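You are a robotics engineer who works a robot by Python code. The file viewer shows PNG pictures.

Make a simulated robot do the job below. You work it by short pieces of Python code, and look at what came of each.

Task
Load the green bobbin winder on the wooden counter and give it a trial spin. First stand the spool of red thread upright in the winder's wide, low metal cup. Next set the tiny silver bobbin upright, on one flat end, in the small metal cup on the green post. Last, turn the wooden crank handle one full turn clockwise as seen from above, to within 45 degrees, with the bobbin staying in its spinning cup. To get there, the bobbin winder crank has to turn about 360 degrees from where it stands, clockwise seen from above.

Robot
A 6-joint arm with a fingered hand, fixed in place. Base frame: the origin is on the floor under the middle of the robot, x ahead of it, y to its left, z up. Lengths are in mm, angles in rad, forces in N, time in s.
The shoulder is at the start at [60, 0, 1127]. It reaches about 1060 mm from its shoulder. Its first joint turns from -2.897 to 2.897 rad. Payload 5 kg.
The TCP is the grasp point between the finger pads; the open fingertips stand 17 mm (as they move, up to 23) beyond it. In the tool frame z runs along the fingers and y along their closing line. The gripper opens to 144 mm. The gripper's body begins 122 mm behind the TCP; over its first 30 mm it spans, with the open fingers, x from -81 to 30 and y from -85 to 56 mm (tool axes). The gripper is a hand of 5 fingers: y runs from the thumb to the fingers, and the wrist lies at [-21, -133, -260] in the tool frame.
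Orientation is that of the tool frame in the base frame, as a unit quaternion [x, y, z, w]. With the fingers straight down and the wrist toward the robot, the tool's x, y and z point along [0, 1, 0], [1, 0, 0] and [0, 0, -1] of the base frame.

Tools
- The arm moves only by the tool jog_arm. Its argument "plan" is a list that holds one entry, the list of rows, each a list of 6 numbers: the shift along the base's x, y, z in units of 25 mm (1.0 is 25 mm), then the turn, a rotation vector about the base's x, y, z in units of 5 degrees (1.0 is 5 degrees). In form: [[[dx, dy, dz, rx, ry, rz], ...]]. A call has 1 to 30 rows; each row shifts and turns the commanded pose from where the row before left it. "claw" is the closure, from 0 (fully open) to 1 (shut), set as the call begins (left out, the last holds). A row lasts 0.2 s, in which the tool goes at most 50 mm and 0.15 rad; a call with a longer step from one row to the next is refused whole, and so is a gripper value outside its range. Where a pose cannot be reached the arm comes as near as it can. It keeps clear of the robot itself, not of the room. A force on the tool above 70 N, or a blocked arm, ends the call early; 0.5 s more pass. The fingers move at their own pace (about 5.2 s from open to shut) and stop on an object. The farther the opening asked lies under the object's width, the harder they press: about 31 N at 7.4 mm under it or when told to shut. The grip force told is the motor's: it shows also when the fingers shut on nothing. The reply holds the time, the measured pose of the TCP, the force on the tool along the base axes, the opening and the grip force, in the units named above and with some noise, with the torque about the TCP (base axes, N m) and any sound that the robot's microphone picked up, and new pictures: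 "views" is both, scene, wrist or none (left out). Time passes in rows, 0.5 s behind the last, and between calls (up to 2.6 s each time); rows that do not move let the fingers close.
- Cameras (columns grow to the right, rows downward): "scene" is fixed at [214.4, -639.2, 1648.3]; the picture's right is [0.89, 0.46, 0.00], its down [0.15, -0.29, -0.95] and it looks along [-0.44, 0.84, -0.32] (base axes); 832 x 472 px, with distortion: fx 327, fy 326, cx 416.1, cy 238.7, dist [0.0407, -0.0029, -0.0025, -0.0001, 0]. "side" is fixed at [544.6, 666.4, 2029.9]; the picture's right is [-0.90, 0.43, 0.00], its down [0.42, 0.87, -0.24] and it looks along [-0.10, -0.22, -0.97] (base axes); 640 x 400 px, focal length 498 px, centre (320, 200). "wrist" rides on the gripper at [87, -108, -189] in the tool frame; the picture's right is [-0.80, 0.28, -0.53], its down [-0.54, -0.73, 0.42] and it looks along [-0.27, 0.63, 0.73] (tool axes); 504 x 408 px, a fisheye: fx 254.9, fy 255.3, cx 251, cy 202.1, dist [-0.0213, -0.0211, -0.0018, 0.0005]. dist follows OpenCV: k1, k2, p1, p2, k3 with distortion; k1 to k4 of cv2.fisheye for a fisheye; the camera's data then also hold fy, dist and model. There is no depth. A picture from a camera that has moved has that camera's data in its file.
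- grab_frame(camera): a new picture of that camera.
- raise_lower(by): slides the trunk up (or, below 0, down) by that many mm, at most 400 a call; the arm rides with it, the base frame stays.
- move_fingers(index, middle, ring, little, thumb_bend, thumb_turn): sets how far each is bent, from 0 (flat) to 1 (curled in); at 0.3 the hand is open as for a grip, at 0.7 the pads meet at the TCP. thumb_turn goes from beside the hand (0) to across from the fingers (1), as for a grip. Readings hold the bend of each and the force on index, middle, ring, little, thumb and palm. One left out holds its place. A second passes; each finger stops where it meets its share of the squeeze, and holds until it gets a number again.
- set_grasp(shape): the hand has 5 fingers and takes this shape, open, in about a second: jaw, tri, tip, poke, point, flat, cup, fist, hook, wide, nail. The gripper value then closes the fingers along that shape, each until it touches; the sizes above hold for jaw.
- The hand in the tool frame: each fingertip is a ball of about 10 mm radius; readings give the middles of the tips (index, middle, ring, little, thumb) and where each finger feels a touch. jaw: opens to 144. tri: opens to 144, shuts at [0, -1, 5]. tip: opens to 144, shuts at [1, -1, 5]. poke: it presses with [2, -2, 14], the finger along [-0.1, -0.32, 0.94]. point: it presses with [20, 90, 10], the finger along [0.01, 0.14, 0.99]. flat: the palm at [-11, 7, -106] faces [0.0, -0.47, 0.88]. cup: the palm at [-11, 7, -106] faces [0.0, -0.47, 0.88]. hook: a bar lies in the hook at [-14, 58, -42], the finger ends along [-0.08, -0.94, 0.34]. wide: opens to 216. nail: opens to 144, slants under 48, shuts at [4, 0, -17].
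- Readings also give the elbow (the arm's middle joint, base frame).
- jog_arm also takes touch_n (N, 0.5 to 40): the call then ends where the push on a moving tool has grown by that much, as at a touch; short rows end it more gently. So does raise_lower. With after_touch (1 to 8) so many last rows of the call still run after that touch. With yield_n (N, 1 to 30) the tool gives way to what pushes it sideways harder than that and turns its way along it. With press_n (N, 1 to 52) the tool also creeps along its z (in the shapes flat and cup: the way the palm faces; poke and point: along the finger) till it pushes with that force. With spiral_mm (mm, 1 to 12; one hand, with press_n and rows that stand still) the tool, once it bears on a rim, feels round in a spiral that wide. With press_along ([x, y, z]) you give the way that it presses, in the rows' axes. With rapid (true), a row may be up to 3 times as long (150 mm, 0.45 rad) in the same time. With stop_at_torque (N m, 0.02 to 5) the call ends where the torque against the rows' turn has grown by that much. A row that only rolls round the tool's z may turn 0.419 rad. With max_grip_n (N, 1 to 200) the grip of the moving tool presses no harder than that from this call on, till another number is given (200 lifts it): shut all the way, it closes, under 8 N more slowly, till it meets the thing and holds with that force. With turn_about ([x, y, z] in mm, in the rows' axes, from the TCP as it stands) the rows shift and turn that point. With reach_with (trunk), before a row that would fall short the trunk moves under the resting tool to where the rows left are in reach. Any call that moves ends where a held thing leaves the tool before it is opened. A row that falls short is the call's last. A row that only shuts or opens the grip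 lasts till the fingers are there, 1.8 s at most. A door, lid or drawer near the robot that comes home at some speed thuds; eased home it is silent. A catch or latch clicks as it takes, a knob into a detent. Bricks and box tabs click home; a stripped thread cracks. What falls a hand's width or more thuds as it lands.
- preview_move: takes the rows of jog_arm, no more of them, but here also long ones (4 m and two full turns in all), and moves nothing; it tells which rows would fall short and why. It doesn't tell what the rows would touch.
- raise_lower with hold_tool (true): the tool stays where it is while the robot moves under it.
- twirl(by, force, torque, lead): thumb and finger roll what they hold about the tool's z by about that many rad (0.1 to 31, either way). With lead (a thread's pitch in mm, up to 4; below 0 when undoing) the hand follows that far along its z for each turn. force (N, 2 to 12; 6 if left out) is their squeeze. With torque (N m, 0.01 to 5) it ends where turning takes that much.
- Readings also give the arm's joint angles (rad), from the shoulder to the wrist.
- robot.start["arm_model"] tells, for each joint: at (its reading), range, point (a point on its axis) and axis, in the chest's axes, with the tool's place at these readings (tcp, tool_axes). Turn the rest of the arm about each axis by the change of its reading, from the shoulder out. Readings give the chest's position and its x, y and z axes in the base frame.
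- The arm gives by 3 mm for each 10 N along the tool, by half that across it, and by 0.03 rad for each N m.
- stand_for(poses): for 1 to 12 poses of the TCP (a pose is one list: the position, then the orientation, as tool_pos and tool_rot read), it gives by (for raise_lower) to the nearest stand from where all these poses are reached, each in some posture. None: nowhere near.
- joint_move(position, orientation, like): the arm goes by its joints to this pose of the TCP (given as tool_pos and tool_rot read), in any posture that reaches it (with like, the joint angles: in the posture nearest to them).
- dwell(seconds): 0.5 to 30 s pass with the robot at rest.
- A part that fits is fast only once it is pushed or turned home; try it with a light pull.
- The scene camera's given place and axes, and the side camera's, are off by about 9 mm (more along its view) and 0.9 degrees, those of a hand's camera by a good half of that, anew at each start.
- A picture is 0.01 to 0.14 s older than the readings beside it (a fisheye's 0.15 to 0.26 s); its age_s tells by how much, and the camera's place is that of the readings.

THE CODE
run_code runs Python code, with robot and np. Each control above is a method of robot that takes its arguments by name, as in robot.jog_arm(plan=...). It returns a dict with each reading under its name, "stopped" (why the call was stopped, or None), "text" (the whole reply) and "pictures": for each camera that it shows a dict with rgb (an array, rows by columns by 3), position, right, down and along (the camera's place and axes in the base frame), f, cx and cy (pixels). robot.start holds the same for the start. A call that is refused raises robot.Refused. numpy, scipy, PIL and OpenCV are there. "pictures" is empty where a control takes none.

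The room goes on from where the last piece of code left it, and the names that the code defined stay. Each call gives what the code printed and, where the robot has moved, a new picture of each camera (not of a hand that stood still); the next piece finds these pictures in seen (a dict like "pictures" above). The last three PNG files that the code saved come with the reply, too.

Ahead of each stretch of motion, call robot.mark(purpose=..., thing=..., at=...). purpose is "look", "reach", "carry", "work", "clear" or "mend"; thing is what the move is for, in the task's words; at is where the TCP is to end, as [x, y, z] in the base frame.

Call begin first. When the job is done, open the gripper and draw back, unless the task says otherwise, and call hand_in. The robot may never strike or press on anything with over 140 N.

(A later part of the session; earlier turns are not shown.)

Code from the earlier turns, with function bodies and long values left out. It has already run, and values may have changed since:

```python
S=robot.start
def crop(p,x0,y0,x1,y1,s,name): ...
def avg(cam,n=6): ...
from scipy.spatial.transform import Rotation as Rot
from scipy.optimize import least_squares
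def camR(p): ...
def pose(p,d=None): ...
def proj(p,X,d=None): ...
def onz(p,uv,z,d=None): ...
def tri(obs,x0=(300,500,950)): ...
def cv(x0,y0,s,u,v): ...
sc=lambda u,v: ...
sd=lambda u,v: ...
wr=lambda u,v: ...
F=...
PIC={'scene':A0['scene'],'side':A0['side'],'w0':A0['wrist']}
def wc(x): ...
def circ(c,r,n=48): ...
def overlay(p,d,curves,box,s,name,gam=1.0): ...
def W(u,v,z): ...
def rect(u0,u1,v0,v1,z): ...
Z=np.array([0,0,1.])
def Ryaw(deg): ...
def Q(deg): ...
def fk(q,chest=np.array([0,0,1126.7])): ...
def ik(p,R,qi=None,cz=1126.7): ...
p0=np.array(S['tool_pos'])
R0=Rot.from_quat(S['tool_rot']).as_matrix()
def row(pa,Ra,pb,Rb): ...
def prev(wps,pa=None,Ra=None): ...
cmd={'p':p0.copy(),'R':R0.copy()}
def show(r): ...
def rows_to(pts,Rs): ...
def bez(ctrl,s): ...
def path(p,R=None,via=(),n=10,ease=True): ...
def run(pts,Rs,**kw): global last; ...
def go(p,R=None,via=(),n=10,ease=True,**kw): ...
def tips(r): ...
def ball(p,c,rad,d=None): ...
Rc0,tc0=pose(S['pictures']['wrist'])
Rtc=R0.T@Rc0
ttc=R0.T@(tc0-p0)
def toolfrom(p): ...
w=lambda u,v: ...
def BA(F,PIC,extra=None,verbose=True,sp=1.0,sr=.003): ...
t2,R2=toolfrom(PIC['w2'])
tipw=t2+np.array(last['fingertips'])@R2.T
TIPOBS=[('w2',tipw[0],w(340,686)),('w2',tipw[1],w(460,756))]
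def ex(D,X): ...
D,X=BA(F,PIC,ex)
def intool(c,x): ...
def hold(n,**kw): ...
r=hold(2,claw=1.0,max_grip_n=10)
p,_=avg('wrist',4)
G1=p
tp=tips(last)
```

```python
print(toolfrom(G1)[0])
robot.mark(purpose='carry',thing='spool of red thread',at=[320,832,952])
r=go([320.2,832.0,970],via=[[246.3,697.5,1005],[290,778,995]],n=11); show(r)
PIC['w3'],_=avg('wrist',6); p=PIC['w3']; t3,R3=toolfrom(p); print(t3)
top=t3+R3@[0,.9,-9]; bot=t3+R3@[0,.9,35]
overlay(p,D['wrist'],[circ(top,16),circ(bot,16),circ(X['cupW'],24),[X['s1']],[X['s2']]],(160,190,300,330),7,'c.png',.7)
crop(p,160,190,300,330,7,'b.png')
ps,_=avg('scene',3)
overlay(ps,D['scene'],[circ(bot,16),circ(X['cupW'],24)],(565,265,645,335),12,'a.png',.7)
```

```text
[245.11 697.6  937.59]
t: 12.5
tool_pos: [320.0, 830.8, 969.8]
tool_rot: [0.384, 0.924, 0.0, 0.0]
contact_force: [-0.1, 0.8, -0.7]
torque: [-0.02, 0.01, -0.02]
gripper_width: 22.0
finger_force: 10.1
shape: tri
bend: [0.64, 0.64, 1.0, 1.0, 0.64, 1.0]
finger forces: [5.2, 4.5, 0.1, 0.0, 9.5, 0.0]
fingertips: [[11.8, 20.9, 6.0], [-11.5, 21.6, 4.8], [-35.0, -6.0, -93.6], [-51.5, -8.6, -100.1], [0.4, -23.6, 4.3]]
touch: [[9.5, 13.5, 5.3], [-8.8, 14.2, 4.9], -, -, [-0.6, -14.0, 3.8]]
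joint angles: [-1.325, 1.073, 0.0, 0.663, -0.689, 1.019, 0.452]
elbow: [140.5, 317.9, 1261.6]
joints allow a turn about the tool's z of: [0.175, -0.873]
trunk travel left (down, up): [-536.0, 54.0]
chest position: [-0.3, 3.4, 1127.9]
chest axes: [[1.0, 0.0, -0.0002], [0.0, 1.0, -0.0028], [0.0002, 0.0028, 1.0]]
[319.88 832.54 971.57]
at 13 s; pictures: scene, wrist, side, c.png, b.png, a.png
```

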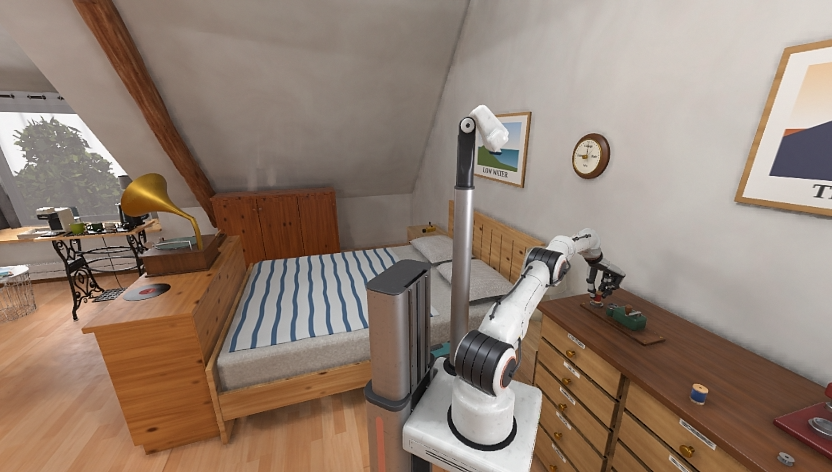

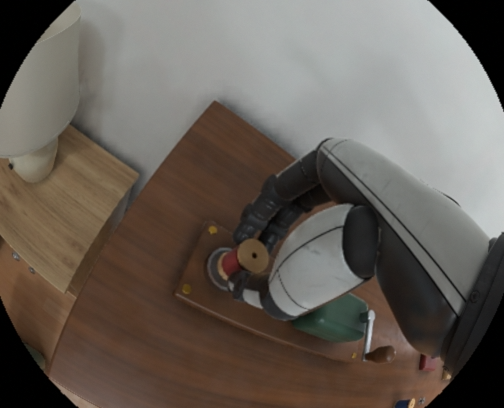

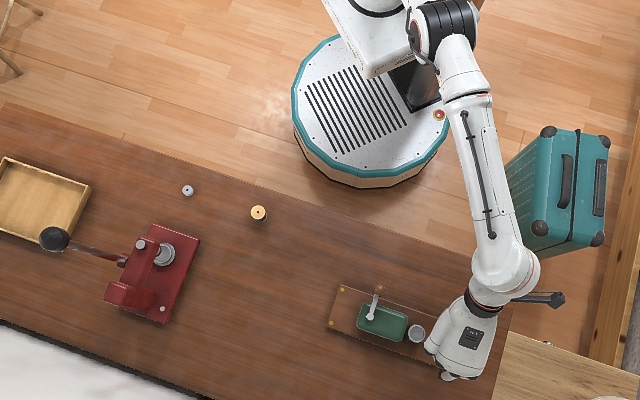

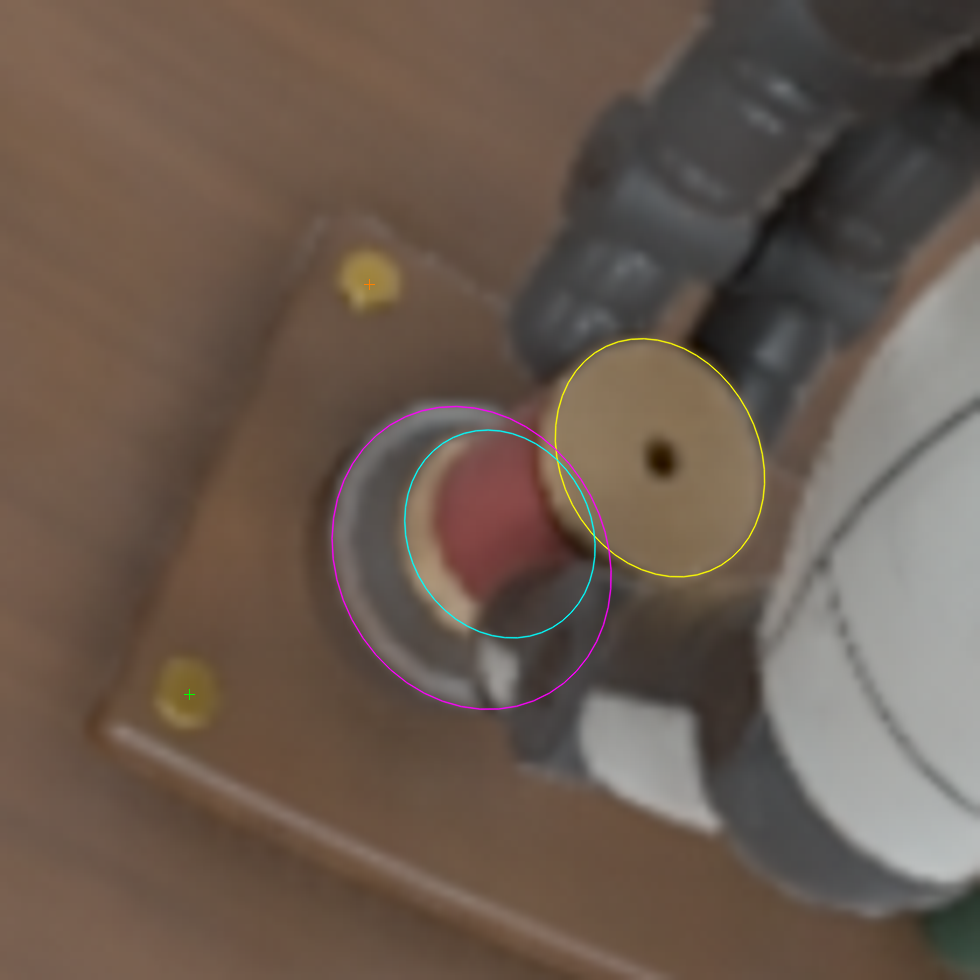

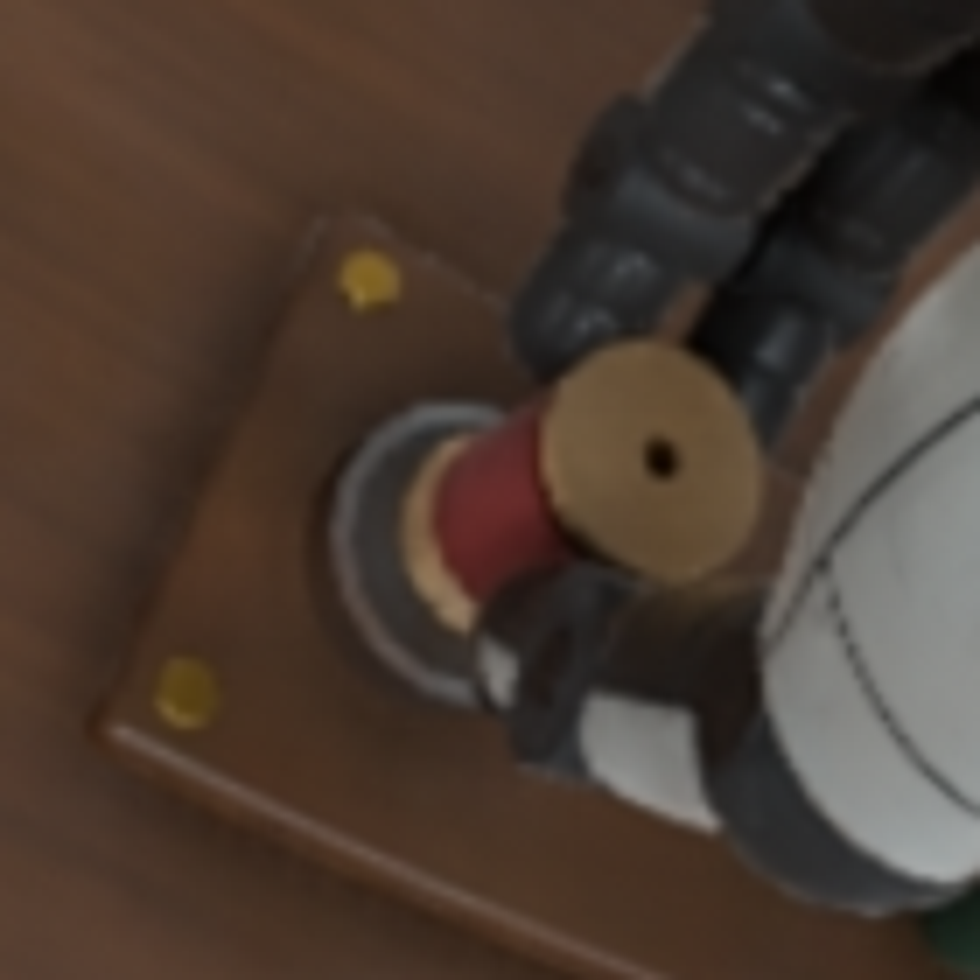

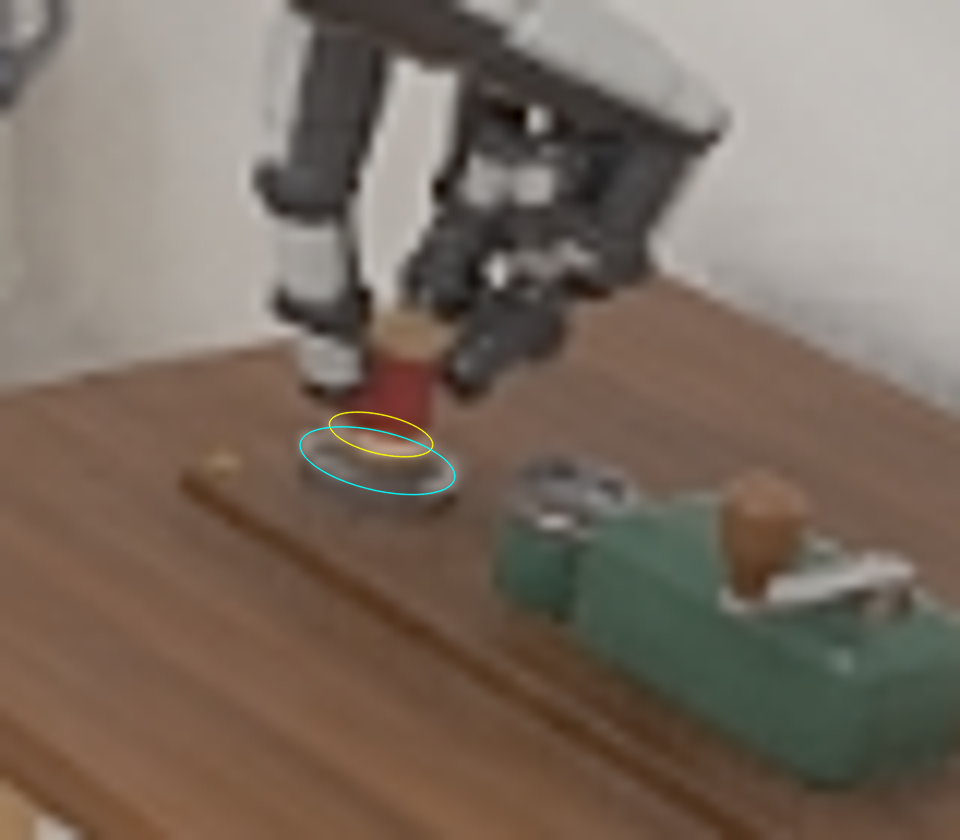

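```python
pts=[[320.3,831.2,965],[320.3,831,960.5],[320.3,831,957]]+[[320.3,831,z] for z in np.arange(955,946,-1.5)]
r=run(pts,[cmd['R']]*len(pts),touch_n=2.5); show(r)
p,_=avg('wrist',4); print(toolfrom(p)[0])
crop(p,160,190,300,330,7,'b.png')
crop(PIC['w3'],325,290,415,380,10,'a.png')
```

```text
STOPPED stopped in row 9: the force on the tool changed by as much as was asked; the commanded pose now lies on the row's line, as far along as the tool got
t: 15.1
tool_pos: [321.1, 829.1, 950.0]
tool_rot: [0.384, 0.924, 0.0, 0.0]
contact_force: [0.6, 0.0, 1.0]
torque: [0.01, -0.02, 0.0]
gripper_width: 22.1
finger_force: 10.5
shape: tri
bend: [0.64, 0.64, 1.0, 1.0, 0.64, 1.0]
finger forces: [5.2, 4.5, 0.1, 0.0, 9.5, 0.0]
fingertips: [[11.8, 20.9, 6.0], [-11.5, 21.6, 4.8], [-35.0, -6.0, -93.6], [-51.5, -8.6, -100.1], [0.4, -23.6, 4.3]]
touch: [[9.3, 13.7, 6.3], [-9.4, 13.8, 4.7], -, -, [0.1, -13.4, 3.6]]
joint angles: [-1.323, 1.079, 0.0, 0.703, -0.689, 0.97, 0.49]
elbow: [141.1, 319.6, 1261.8]
joints allow a turn about the tool's z of: [0.175, -0.873]
trunk travel left (down, up): [-536.0, 54.0]
chest position: [-0.3, 3.3, 1127.9]
chest axes: [[1.0, 0.0, -0.0002], [0.0, 1.0, -0.0027], [0.0002, 0.0027, 1.0]]
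stopped in row 9: the force on the tool changed by as much as was asked; the commanded pose now lies on the row's line, as far along as the tool got
[321.79 831.39 950.68]
at 15 s; pictures: scene, wrist, side, b.png, a.png
```

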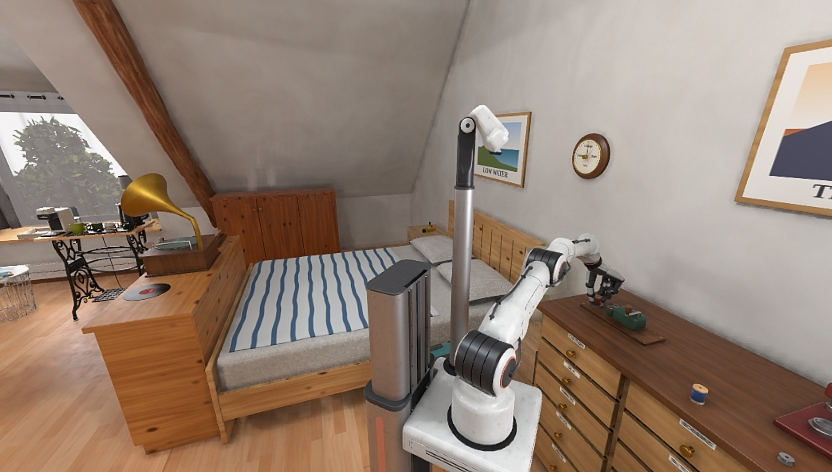

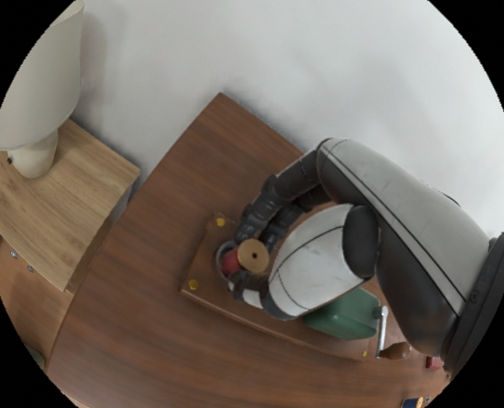

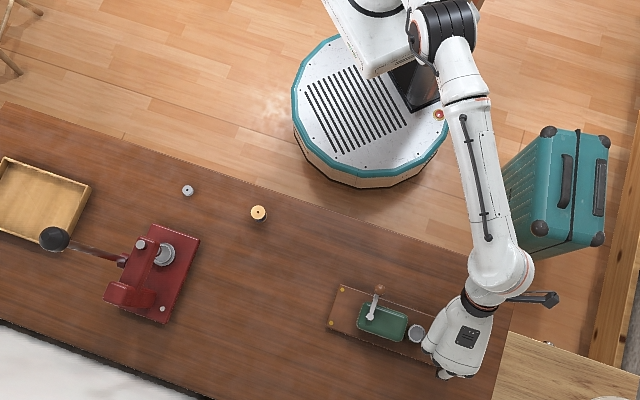

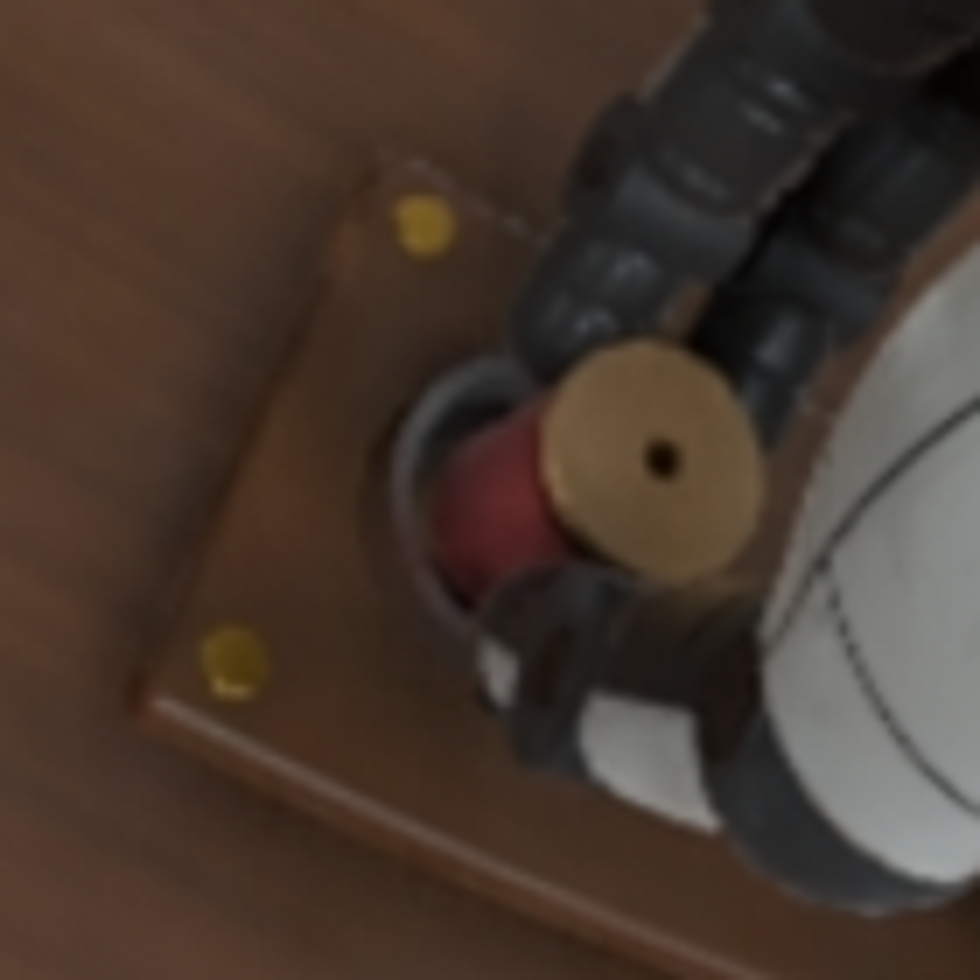

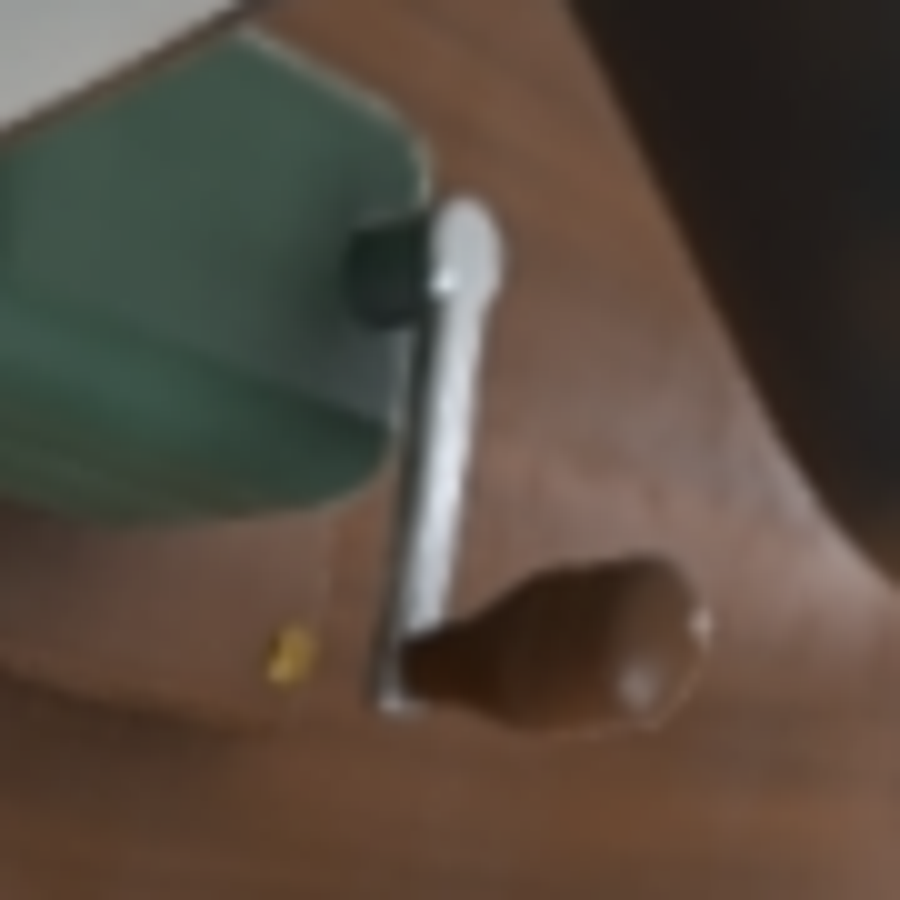

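```python
PIC['w4']=p
cmd['p']=np.array([320.3,831,950.]); cmd['R']=Ryaw(45)
robot.mark(purpose='clear',thing='spool of red thread',at=[318,826,1005])
pts=[cmd['p']]*3+[[320.3,831,953],[320.3,831,963],[320.3,831,981],[318,826,1005]]
r=run(pts,[cmd['R']]*len(pts),claw=0.66); print(r['tool_pos'],r['gripper_width'],r['finger forces'],r['t'])
robot.mark(purpose='reach',thing='silver bobbin',at=[694,270,917])
pts,Rs=path([693.5,270,960],via=[[295,750,1130],[520,430,1130],[690,275,1060]],n=21)
q=np.array(r['joint angles'])
for a in pts:
    q,e=ik(np.array(a),cmd['R'],q); print(wc(a),q,round(e,1))
print(max(np.linalg.norm(np.array(x[:3]))*25 for x in rows_to(pts,Rs)))
```

```text
[317.1, 824.8, 1003.8] 47.8 [0.1, 0.0, 0.1, 0.0, 0.0, 0.1] 18.0
[ -68.81  -11.76 1015.4 ] [-1.33  1.01  0.    0.67 -0.69  1.08  0.4 ] 0.0
[ -59.13  -20.87 1029.89] [-1.32  0.94  0.    0.77 -0.69  1.06  0.42] 0.0
[ -41.96  -32.   1045.74] [-1.31  0.84  0.    0.89 -0.68  1.02  0.43] 0.0
[ -17.09  -44.01 1060.68] [-1.28  0.75  0.    1.02 -0.66  0.98  0.43] 0.0
[  14.52  -56.09 1073.49] [-1.25  0.65  0.    1.14 -0.63  0.93  0.41] 0.0
[  51.63  -67.79 1083.72] [-1.21  0.56  0.    1.26 -0.6   0.88  0.39] 0.0
[  93.05  -78.86 1091.28] [-1.15  0.47  0.    1.37 -0.55  0.83  0.34] 0.0
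[ 137.73  -89.14 1096.18] [-1.08  0.4   0.    1.47 -0.49  0.78  0.27] 0.0
[ 184.7   -98.53 1098.49] [-1.01  0.34  0.    1.55 -0.42  0.74  0.17] 0.0
[ 233.02 -106.95 1098.26] [-0.92  0.29  0.    1.61 -0.33  0.7   0.05] 0.0
[ 281.8  -114.35 1095.56] [-0.83  0.26  0.    1.66 -0.23  0.67 -0.09] 0.0
[ 330.17 -120.68 1090.44] [-0.74  0.25  0.    1.69 -0.12  0.65 -0.24] 0.0
[ 377.23 -125.93 1082.92] [-0.65  0.25  0.    1.7  -0.01  0.64 -0.4 ] 0.0
[ 422.08 -130.11 1073.02] [-0.57  0.27  0.    1.7   0.09  0.64 -0.56] 0.0
[ 463.73 -133.24 1060.74] [-0.49  0.3   0.    1.69  0.18  0.64 -0.7 ] 0.0
[ 501.15 -135.39 1046.1 ] [-0.42  0.34  0.    1.67  0.25  0.64 -0.82] 0.0
[ 533.09 -136.67 1029.16] [-0.37  0.39  0.    1.65  0.32  0.64 -0.92] 0.0
[ 558.12 -137.26 1010.22] [-0.33  0.44  0.    1.63  0.37  0.63 -1.01] 0.0
[ 574.76 -137.42  990.43] [-0.3   0.48  0.    1.62  0.42  0.62 -1.07] 0.0
[ 582.8  -137.46  972.52] [-0.29  0.51  0.    1.62  0.47  0.6  -1.12] 0.0
[ 584.91 -137.55  960.  ] [-0.28  0.53  0.    1.62  0.5   0.57 -1.15] 0.0
49.41721943655046
at 18 s; pictures: scene, wrist, side
```

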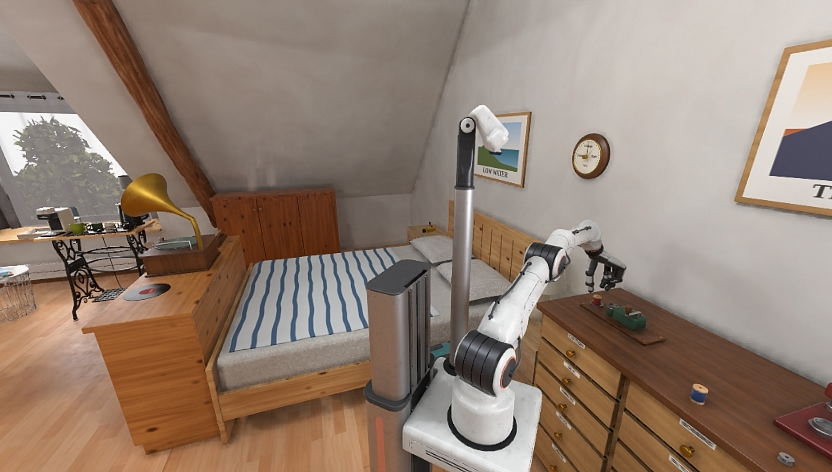

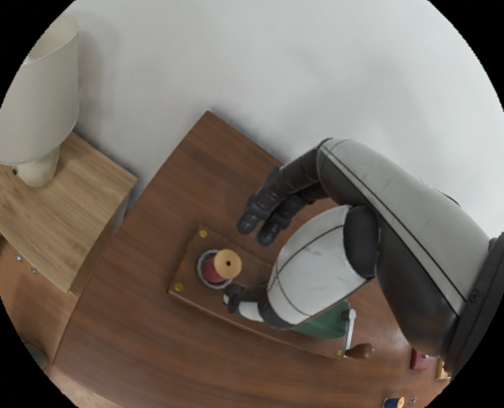

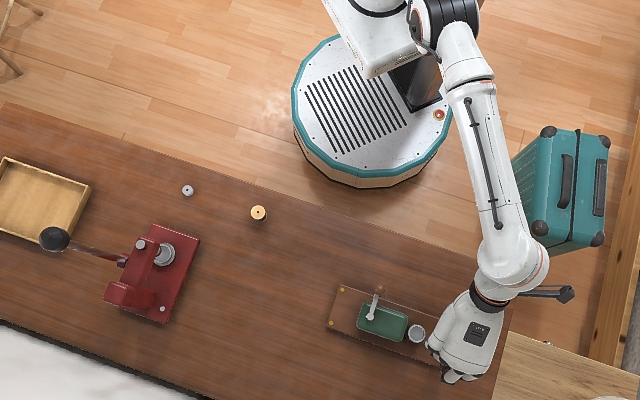

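```python
PIC['w5'],_=avg('wrist',5)
x,f=tri([(PIC['side'],np.array([141,244]),D['side']),(PIC['w0'],np.array([255,124]),D['w0'])],(800,300,1100)); print('ram top',wc(x),f)
assert wc(x)[1]>-35
pts,Rs=path([693.5,270,960],via=[[295,750,1130],[520,430,1130],[690,275,1060]],n=22)
r=run(pts,Rs,claw=0.72); show(r)
PIC['w6'],_=avg('wrist',6); p=PIC['w6']; print(toolfrom(p)[0])
overlay(p,D['wrist'],[circ(X['bob'],12.5),circ(X['bob']-11*Z,12.5)],(180,200,290,320),8,'c.png',.8)
crop(p,180,200,290,320,8,'b.png')
ps,_=avg('scene',3); tp=tips(last)
overlay(ps,D['scene'],[circ(X['bob'],12.5),circ(X['bob']-11*Z,12.5)]+[ball(ps,tp[i],9) for i in (0,1,4)],(742,392,832,472),10,'a.png',.7)
```

```text
ram top [ 570.65   17.89 1078.4 ] [-0.06 -0.1  -0.17 -0.06]
t: 23.4
tool_pos: [693.4, 268.4, 960.0]
tool_rot: [0.384, 0.924, 0.0, -0.001]
contact_force: [-0.8, -0.1, -0.7]
torque: [0.0, 0.01, 0.0]
gripper_width: 40.4
finger_force: 0.0
shape: tri
bend: [0.59, 0.59, 0.95, 0.96, 0.59, 1.0]
finger forces: [0.1, 0.0, 0.0, 0.0, 0.0, 0.0]
fingertips: [[11.8, 29.6, 6.1], [-11.9, 29.9, 4.6], [-36.3, -10.3, -79.2], [-51.7, -11.8, -88.6], [-0.5, -31.4, 4.7]]
joint angles: [-0.279, 0.524, 0.0, 1.628, 0.513, 0.576, -1.161]
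elbow: [262.7, 56.1, 1414.2]
joints allow a turn about the tool's z of: [0.175, -1.396]
trunk travel left (down, up): [-536.0, 54.0]
chest position: [1.0, 0.4, 1126.6]
chest axes: [[1.0, 0.0, -0.0013], [0.0, 1.0, -0.001], [0.0013, 0.001, 1.0]]
[693.94 270.65 959.16]
at 23 s; pictures: scene, wrist, side, c.png, b.png, a.png
```

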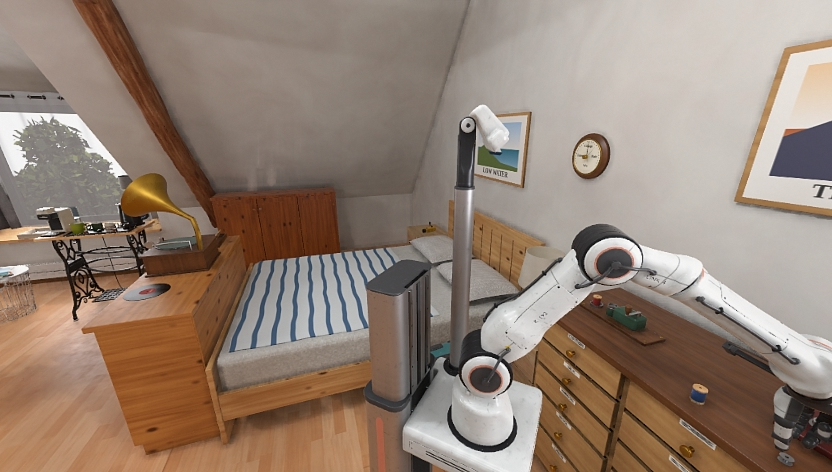

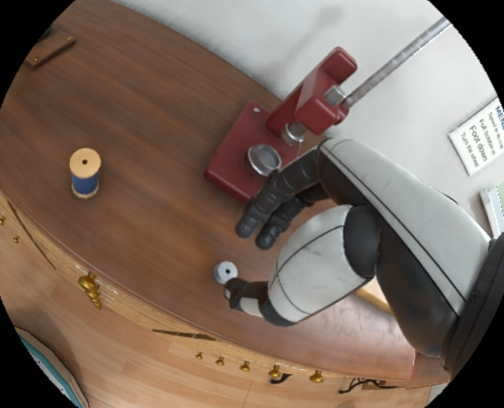

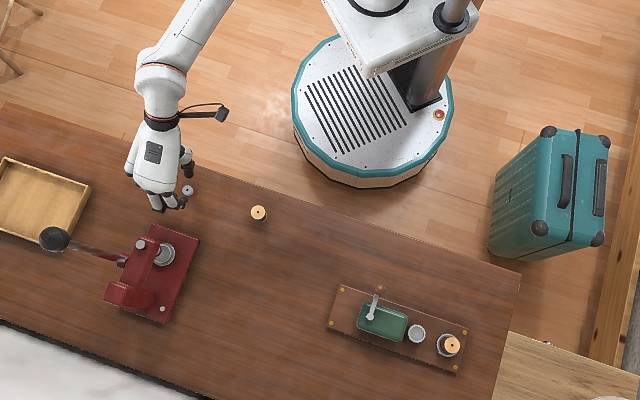

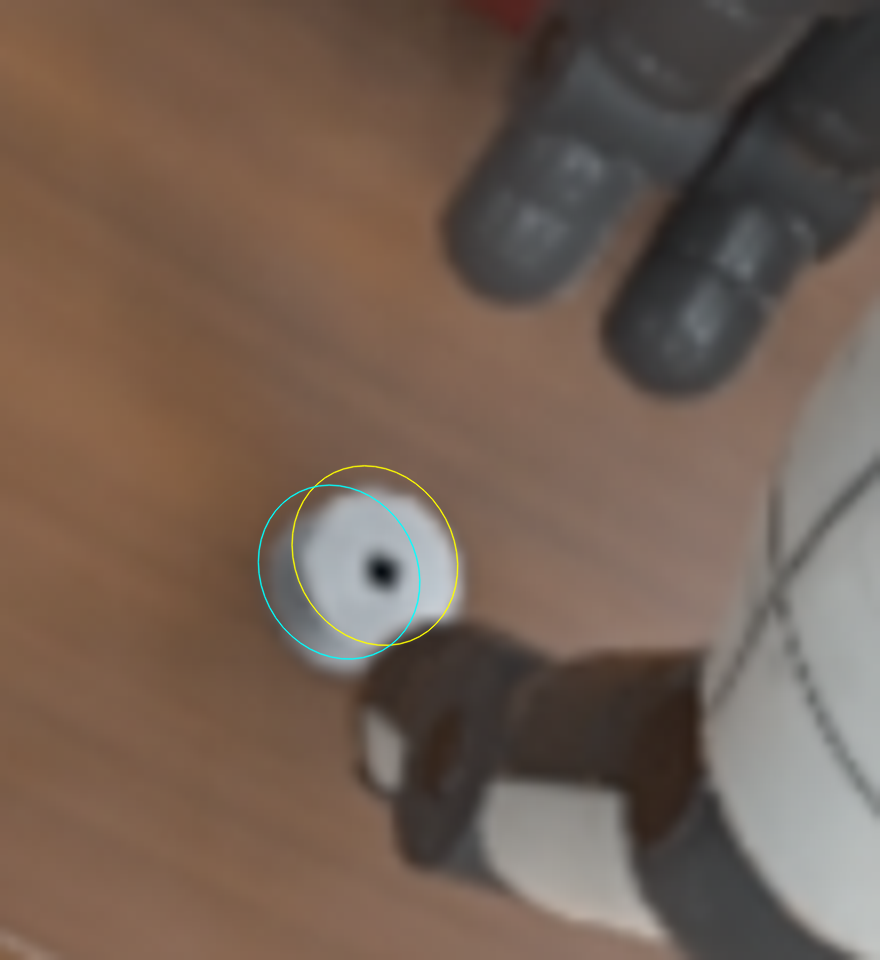

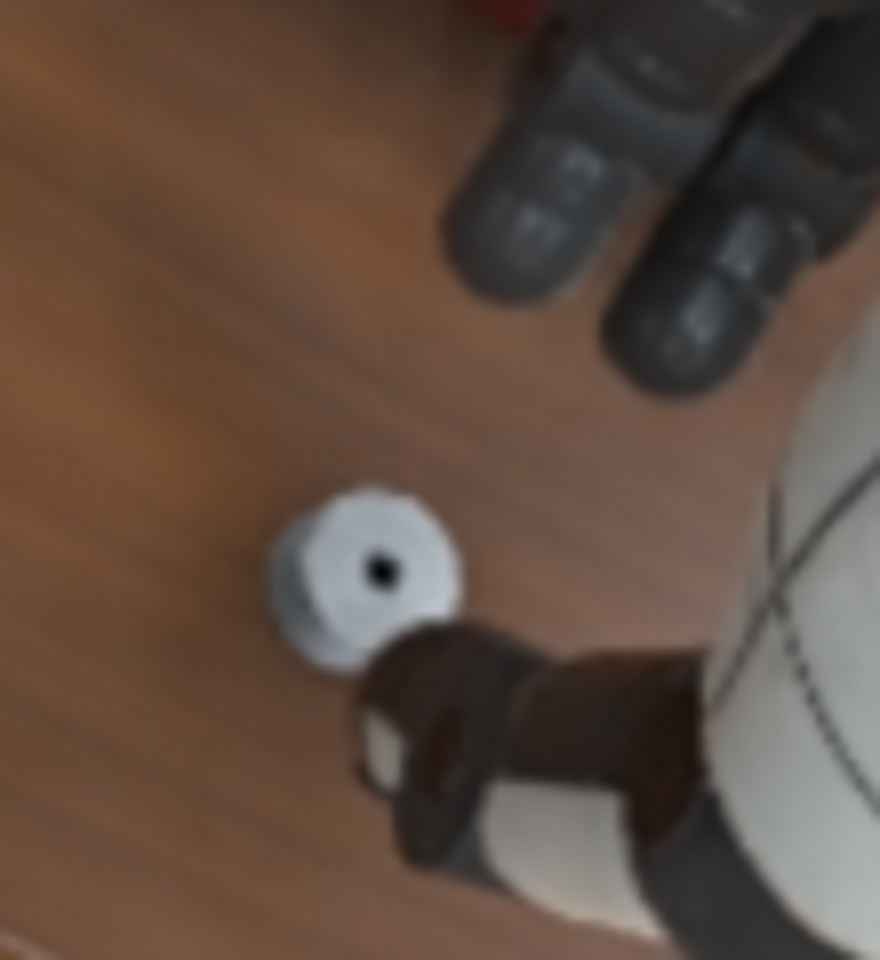

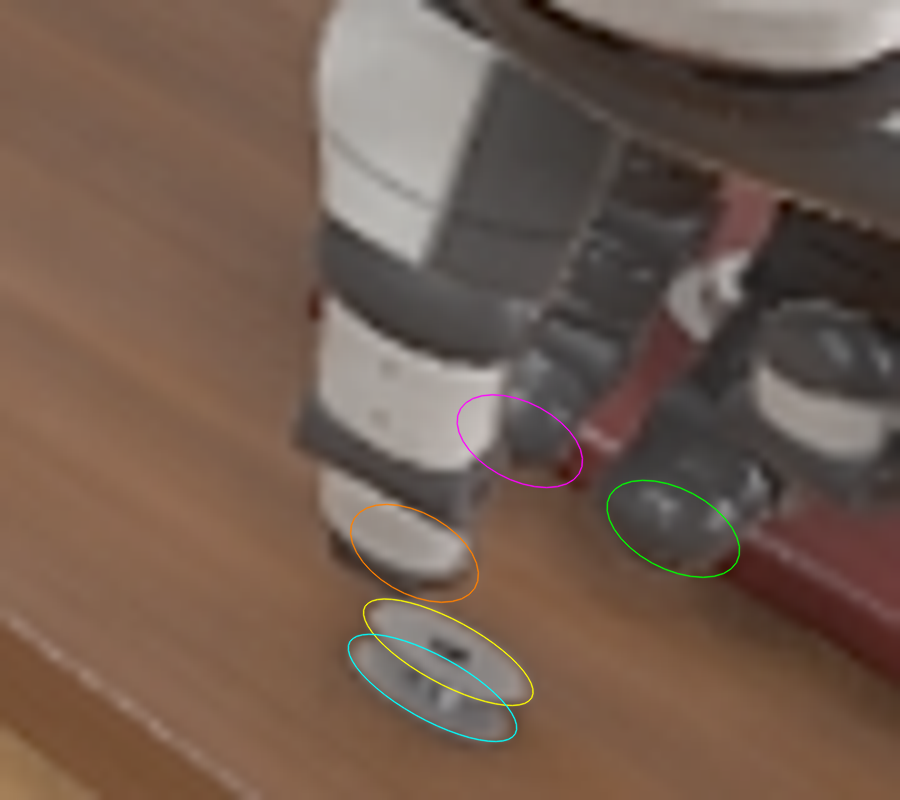

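```python
def blob(p,uv,kind,rad=6):
    im=np.asarray(p['rgb']).astype(float); uv=np.array(uv,float)
    yy,xx=np.mgrid[0:im.shape[0],0:im.shape[1]]+.5
    val=(im[...,1]-im[...,2]) if kind=='y' else -im.mean(2)
    for i in range(4):
        m=(xx-uv[0])**2+(yy-uv[1])**2<rad**2; v=val[m]; lo=np.percentile(v,25); wgt=np.clip((v-lo)/(v.max()-lo)-.3,0,.35)
        uv=np.array([xx[m]@wgt,yy[m]@wgt])/wgt.sum()
    return uv
for c in ['w3','w4','w5']:
    for k in ['s1','s2']+(['s3'] if c!='w5' else []):
        pr=proj(PIC[c],X[k],D['wrist']); F[k][c]=blob(PIC[c],pr,'y',8 if k!='s3' else 5); print(c,k,F[k][c]-pr)
F['hub']['w3']=cv(325,290,10,466,257)
for k in ['bob','blue']:
    pr=proj(PIC['w6'],X[k],D['wrist']); F[k]['w6']=blob(PIC['w6'],pr,'d',5); print(k,F[k]['w6']-pr)
for k in ['s3','s4']:
    pr=proj(PIC['w6'],X[k],D['wrist']); F[k]['w6']=blob(PIC['w6'],pr,'y',5); print(k,F[k]['w6']-pr)
t6,R6=toolfrom(PIC['w6']); tipw=t6+np.array(last['fingertips'])@R6.T
TIPOBS+=[('w6',tipw[0],cv(180,200,8,513,234)),('w6',tipw[1],cv(180,200,8,673,329))]
D,X=BA(F,PIC,ex); print(ex(D,X))
print(intool('w6',X['bob']))
p=PIC['w6']
overlay(p,D['w6'],[circ(X['bob'],11.5),circ(X['bob']-11.5*Z,11.5)],(205,250,250,295),18,'c.png',.8)
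ps,_=avg('side',3)
overlay(ps,D['side'],[circ(X['bob'],11.5)]+[ball(ps,tipw[i],8.5) for i in (0,1,4)],(140,150,220,220),12,'a.png',.7)
```

```text
w3 s1 [-0.54 -0.05]
w3 s2 [-0.06 -0.63]
w3 s3 [0.73 0.43]
w4 s1 [ 1.37 -1.25]
w4 s2 [ 1.69 -1.2 ]
w4 s3 [ 1.25 -0.55]
w5 s1 [0.85 0.21]
w5 s2 [ 0.97 -0.45]
bob [0.85 2.2 ]
blue [-0.38  2.27]
s3 [-0.79  2.34]
s4 [-0.47  1.43]
cost 16.047640023743362
scene [-0.6   0.56  0.18] [0.34 0.09 0.52]
side [0.43 0.34 0.1 ] [-0.48 -0.02  0.05]
wrist [ 2.09 -3.18  0.11] [ 0.12 -0.2   0.32]
w0 [ 2.2  -3.35 -0.39] [ 0.19 -0.22  0.39]
w1 [ 1.15 -3.39 -0.61] [ 0.11 -0.26  0.26]
w2 [ 3.12 -2.84  0.38] [ 0.04 -0.06  0.29]
w3 [ 2.69 -2.92  1.06] [ 0.14 -0.18  0.3 ]
w4 [ 1.55 -2.71 -0.35] [ 0.06 -0.28  0.29]
w5 [ 1.8  -3.25  0.37] [ 0.12 -0.22  0.35]
w6 [ 2.16 -3.69  0.26] [ 0.19 -0.24  0.49]
red [248.36 699.2  945.14] sd [1.86 0.87 2.47] {'scene': (-0.1, -0.1), 'side': (-0.0, 0.1), 'w0': (0.1, 0.1), 'w1': (-0.1, 0.0), 'w2': (0.1, -0.0)}
blue [568.19 396.67 945.16] sd [2.09 1.01 2.46] {'scene': (0.1, -0.2), 'side': (0.0, 0.1), 'w0': (-0.3, 0.2), 'w1': (0.1, 0.0), 'w6': (0.0, 0.1)}
bob [695.79 269.32 911.74] sd [2.43 1.19 2.77] {'scene': (-0.1, 0.1), 'side': (-0.0, 0.0), 'w0': (0.3, -0.2), 'w6': (-0.1, -0.0)}
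s1 [274.45 826.25 915.8 ] sd [1.9  0.96 2.52] {'scene': (-0.1, -0.1), 'side': (0.0, 0.0), 'w0': (-0.0, 0.2), 'w1': (-0.1, -0.0), 'w2': (-0.0, 0.1), 'w3': (0.1, -0.0), 'w4': (0.1, 0.1), 'w5': (-0.0, -0.2)}
s2 [327.95 880.44 915.82] sd [1.99 1.06 2.52] {'side': (0.0, 0.2), 'w0': (-0.1, -0.3), 'w1': (0.0, -0.1), 'w2': (0.0, 0.1), 'w3': (-0.0, 0.1), 'w4': (-0.1, -0.1), 'w5': (0.0, 0.2)}
s3 [472.53 629.22 915.74] sd [2.06 0.97 2.52] {'scene': (0.2, -0.1), 'side': (0.0, -0.3), 'w0': (0.0, 0.0), 'w3': (-0.1, 0.0), 'w4': (0.0, 0.0), 'w6': (0.1, -0.3)}
s4 [526.36 683.36 915.85] sd [2.13 1.06 2.52] {'scene': (0.1, 0.0), 'side': (0.0, 0.2), 'w0': (0.0, 0.1), 'w6': (-0.1, 0.2)}
cupW [322.71 832.24 926.03] sd [1.99 1.04 2.57] {'scene': (-0.2, 0.1), 'side': (-0.2, -0.1), 'w0': (0.0, -0.1), 'w1': (-0.0, 0.0), 'w2': (-0.0, -0.1)}
cupS [375.87 779.06 958.63] sd [1.99 1.08 2.69] {'scene': (0.2, 0.1), 'side': (0.1, -0.1), 'w0': (-0.1, -0.0)}
hub [450.26 705.59 985.63] sd [2.02 0.93 2.46] {'scene': (-0.1, 0.0), 'side': (0.0, -0.1), 'w0': (0.1, 0.0), 'w3': (-0.0, -0.1)}
knob [ 410.2   664.9  1022.36] sd [2.14 1.42 3.17] {'scene': (-0.2, 0.6), 'side': (0.2, -0.2), 'w0': (0.1, -0.6)}
[-0.35 -0.06  0.01 -0.21  0.37  0.11  0.22 -0.52]
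(array([-2.99, -0.46, 47.45]), array([695.79, 268.34, 911.71]))
at 23 s; pictures: c.png, a.png
```

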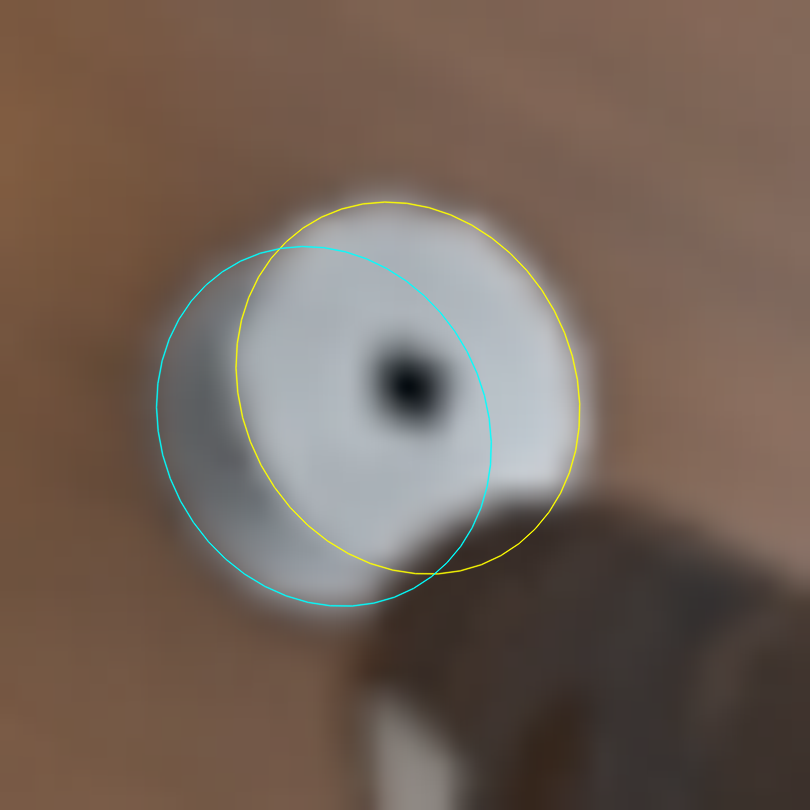

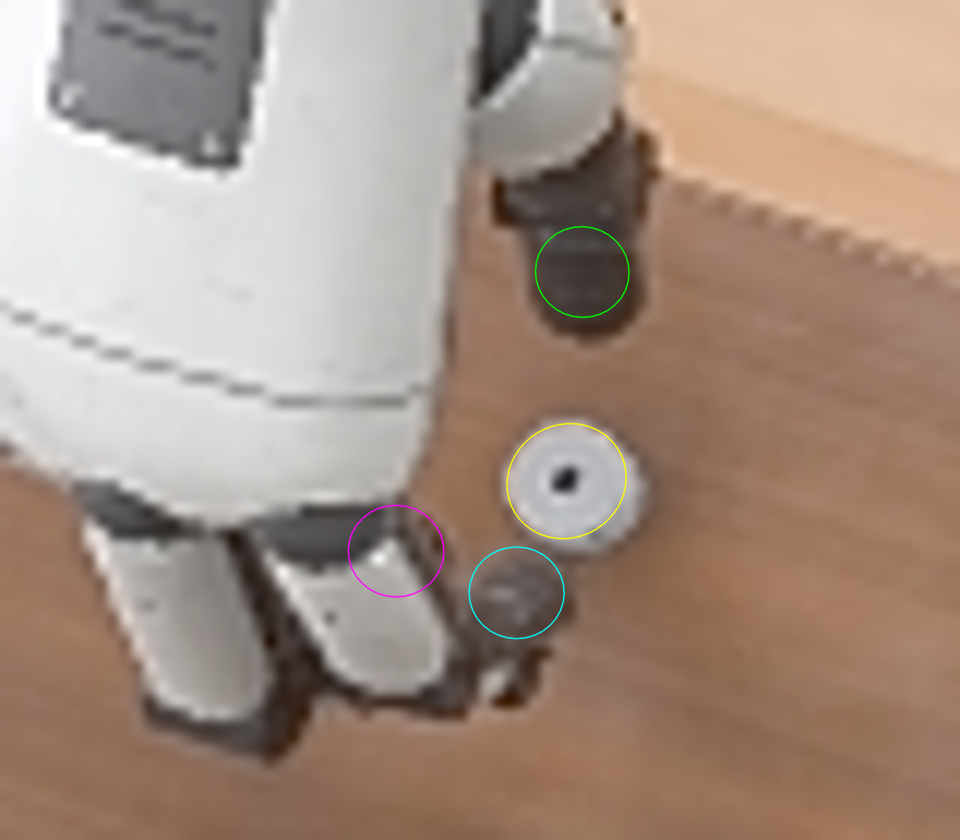

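```python
zs=[955,950,945,940,935,930,925.5,922,919.5]+list(np.arange(918,909,-1.2))
pts=[np.r_[cmd['p'][:2]+(np.array([694.4,267.2])-cmd['p'][:2])*min(1,(i+1)/5),z] for i,z in enumerate(zs)]
pts.append(pts[-1]+0.5*Z)
r=run(pts,[cmd['R']]*len(pts),touch_n=2.2,after_touch=1); show(r)
PIC['w7'],_=avg('wrist',5); p=PIC['w7']; print(toolfrom(p)[0])
for k in ['bob','blue']:
    pr=proj(p,X[k],D['wrist']); F[k]['w7']=blob(p,pr,'d',5); print(k,F[k]['w7']-pr)
D,X=BA(F,PIC,ex,False); print(X['bob'],intool('w7',X['bob']))
overlay(p,D['w7'],[circ(X['bob'],12),circ(X['bob']-11.5*Z,12)],(200,200,300,320),8,'c.png',.8)
ps,_=avg('side',3); crop(ps,140,150,220,220,12,'a.png')
ps,_=avg('scene',3); crop(ps,742,402,832,472,10,'b.png')
```

```text
t: 26.7
tool_pos: [695.7, 265.8, 917.4]
tool_rot: [0.384, 0.924, -0.002, -0.001]
contact_force: [-0.1, 0.5, 0.3]
torque: [-0.01, -0.01, 0.01]
gripper_width: 41.0
finger_force: 0.0
shape: tri
bend: [0.59, 0.59, 0.95, 0.96, 0.59, 1.0]
finger forces: [0.3, 0.0, 0.1, 0.0, 0.4, 0.0]
fingertips: [[13.5, 29.2, 6.0], [-11.9, 29.9, 4.6], [-36.3, -10.3, -79.2], [-51.7, -11.8, -88.6], [-0.3, -32.0, 4.1]]
touch: [-, -, -, -, [5.6, -35.6, 18.1]]
joint angles: [-0.274, 0.586, 0.0, 1.646, 0.63, 0.51, -1.26]
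elbow: [280.6, 59.9, 1398.3]
joints allow a turn about the tool's z of: [0.175, -1.571]
a touch in row 12; it went on from row 18
trunk travel left (down, up): [-536.0, 54.0]
chest position: [1.0, 0.3, 1126.6]
chest axes: [[1.0, 0.0, -0.0014], [0.0, 1.0, -0.001], [0.0014, 0.001, 1.0]]
[694.36 266.37 917.25]
bob [1.96 4.08]
blue [0.29 3.86]
[696.75 267.71 910.57] (array([-2.5 ,  1.02,  6.45]), array([696.83, 265.32, 910.8 ]))
at 27 s; pictures: scene, wrist, side, c.png, a.png, b.png
```

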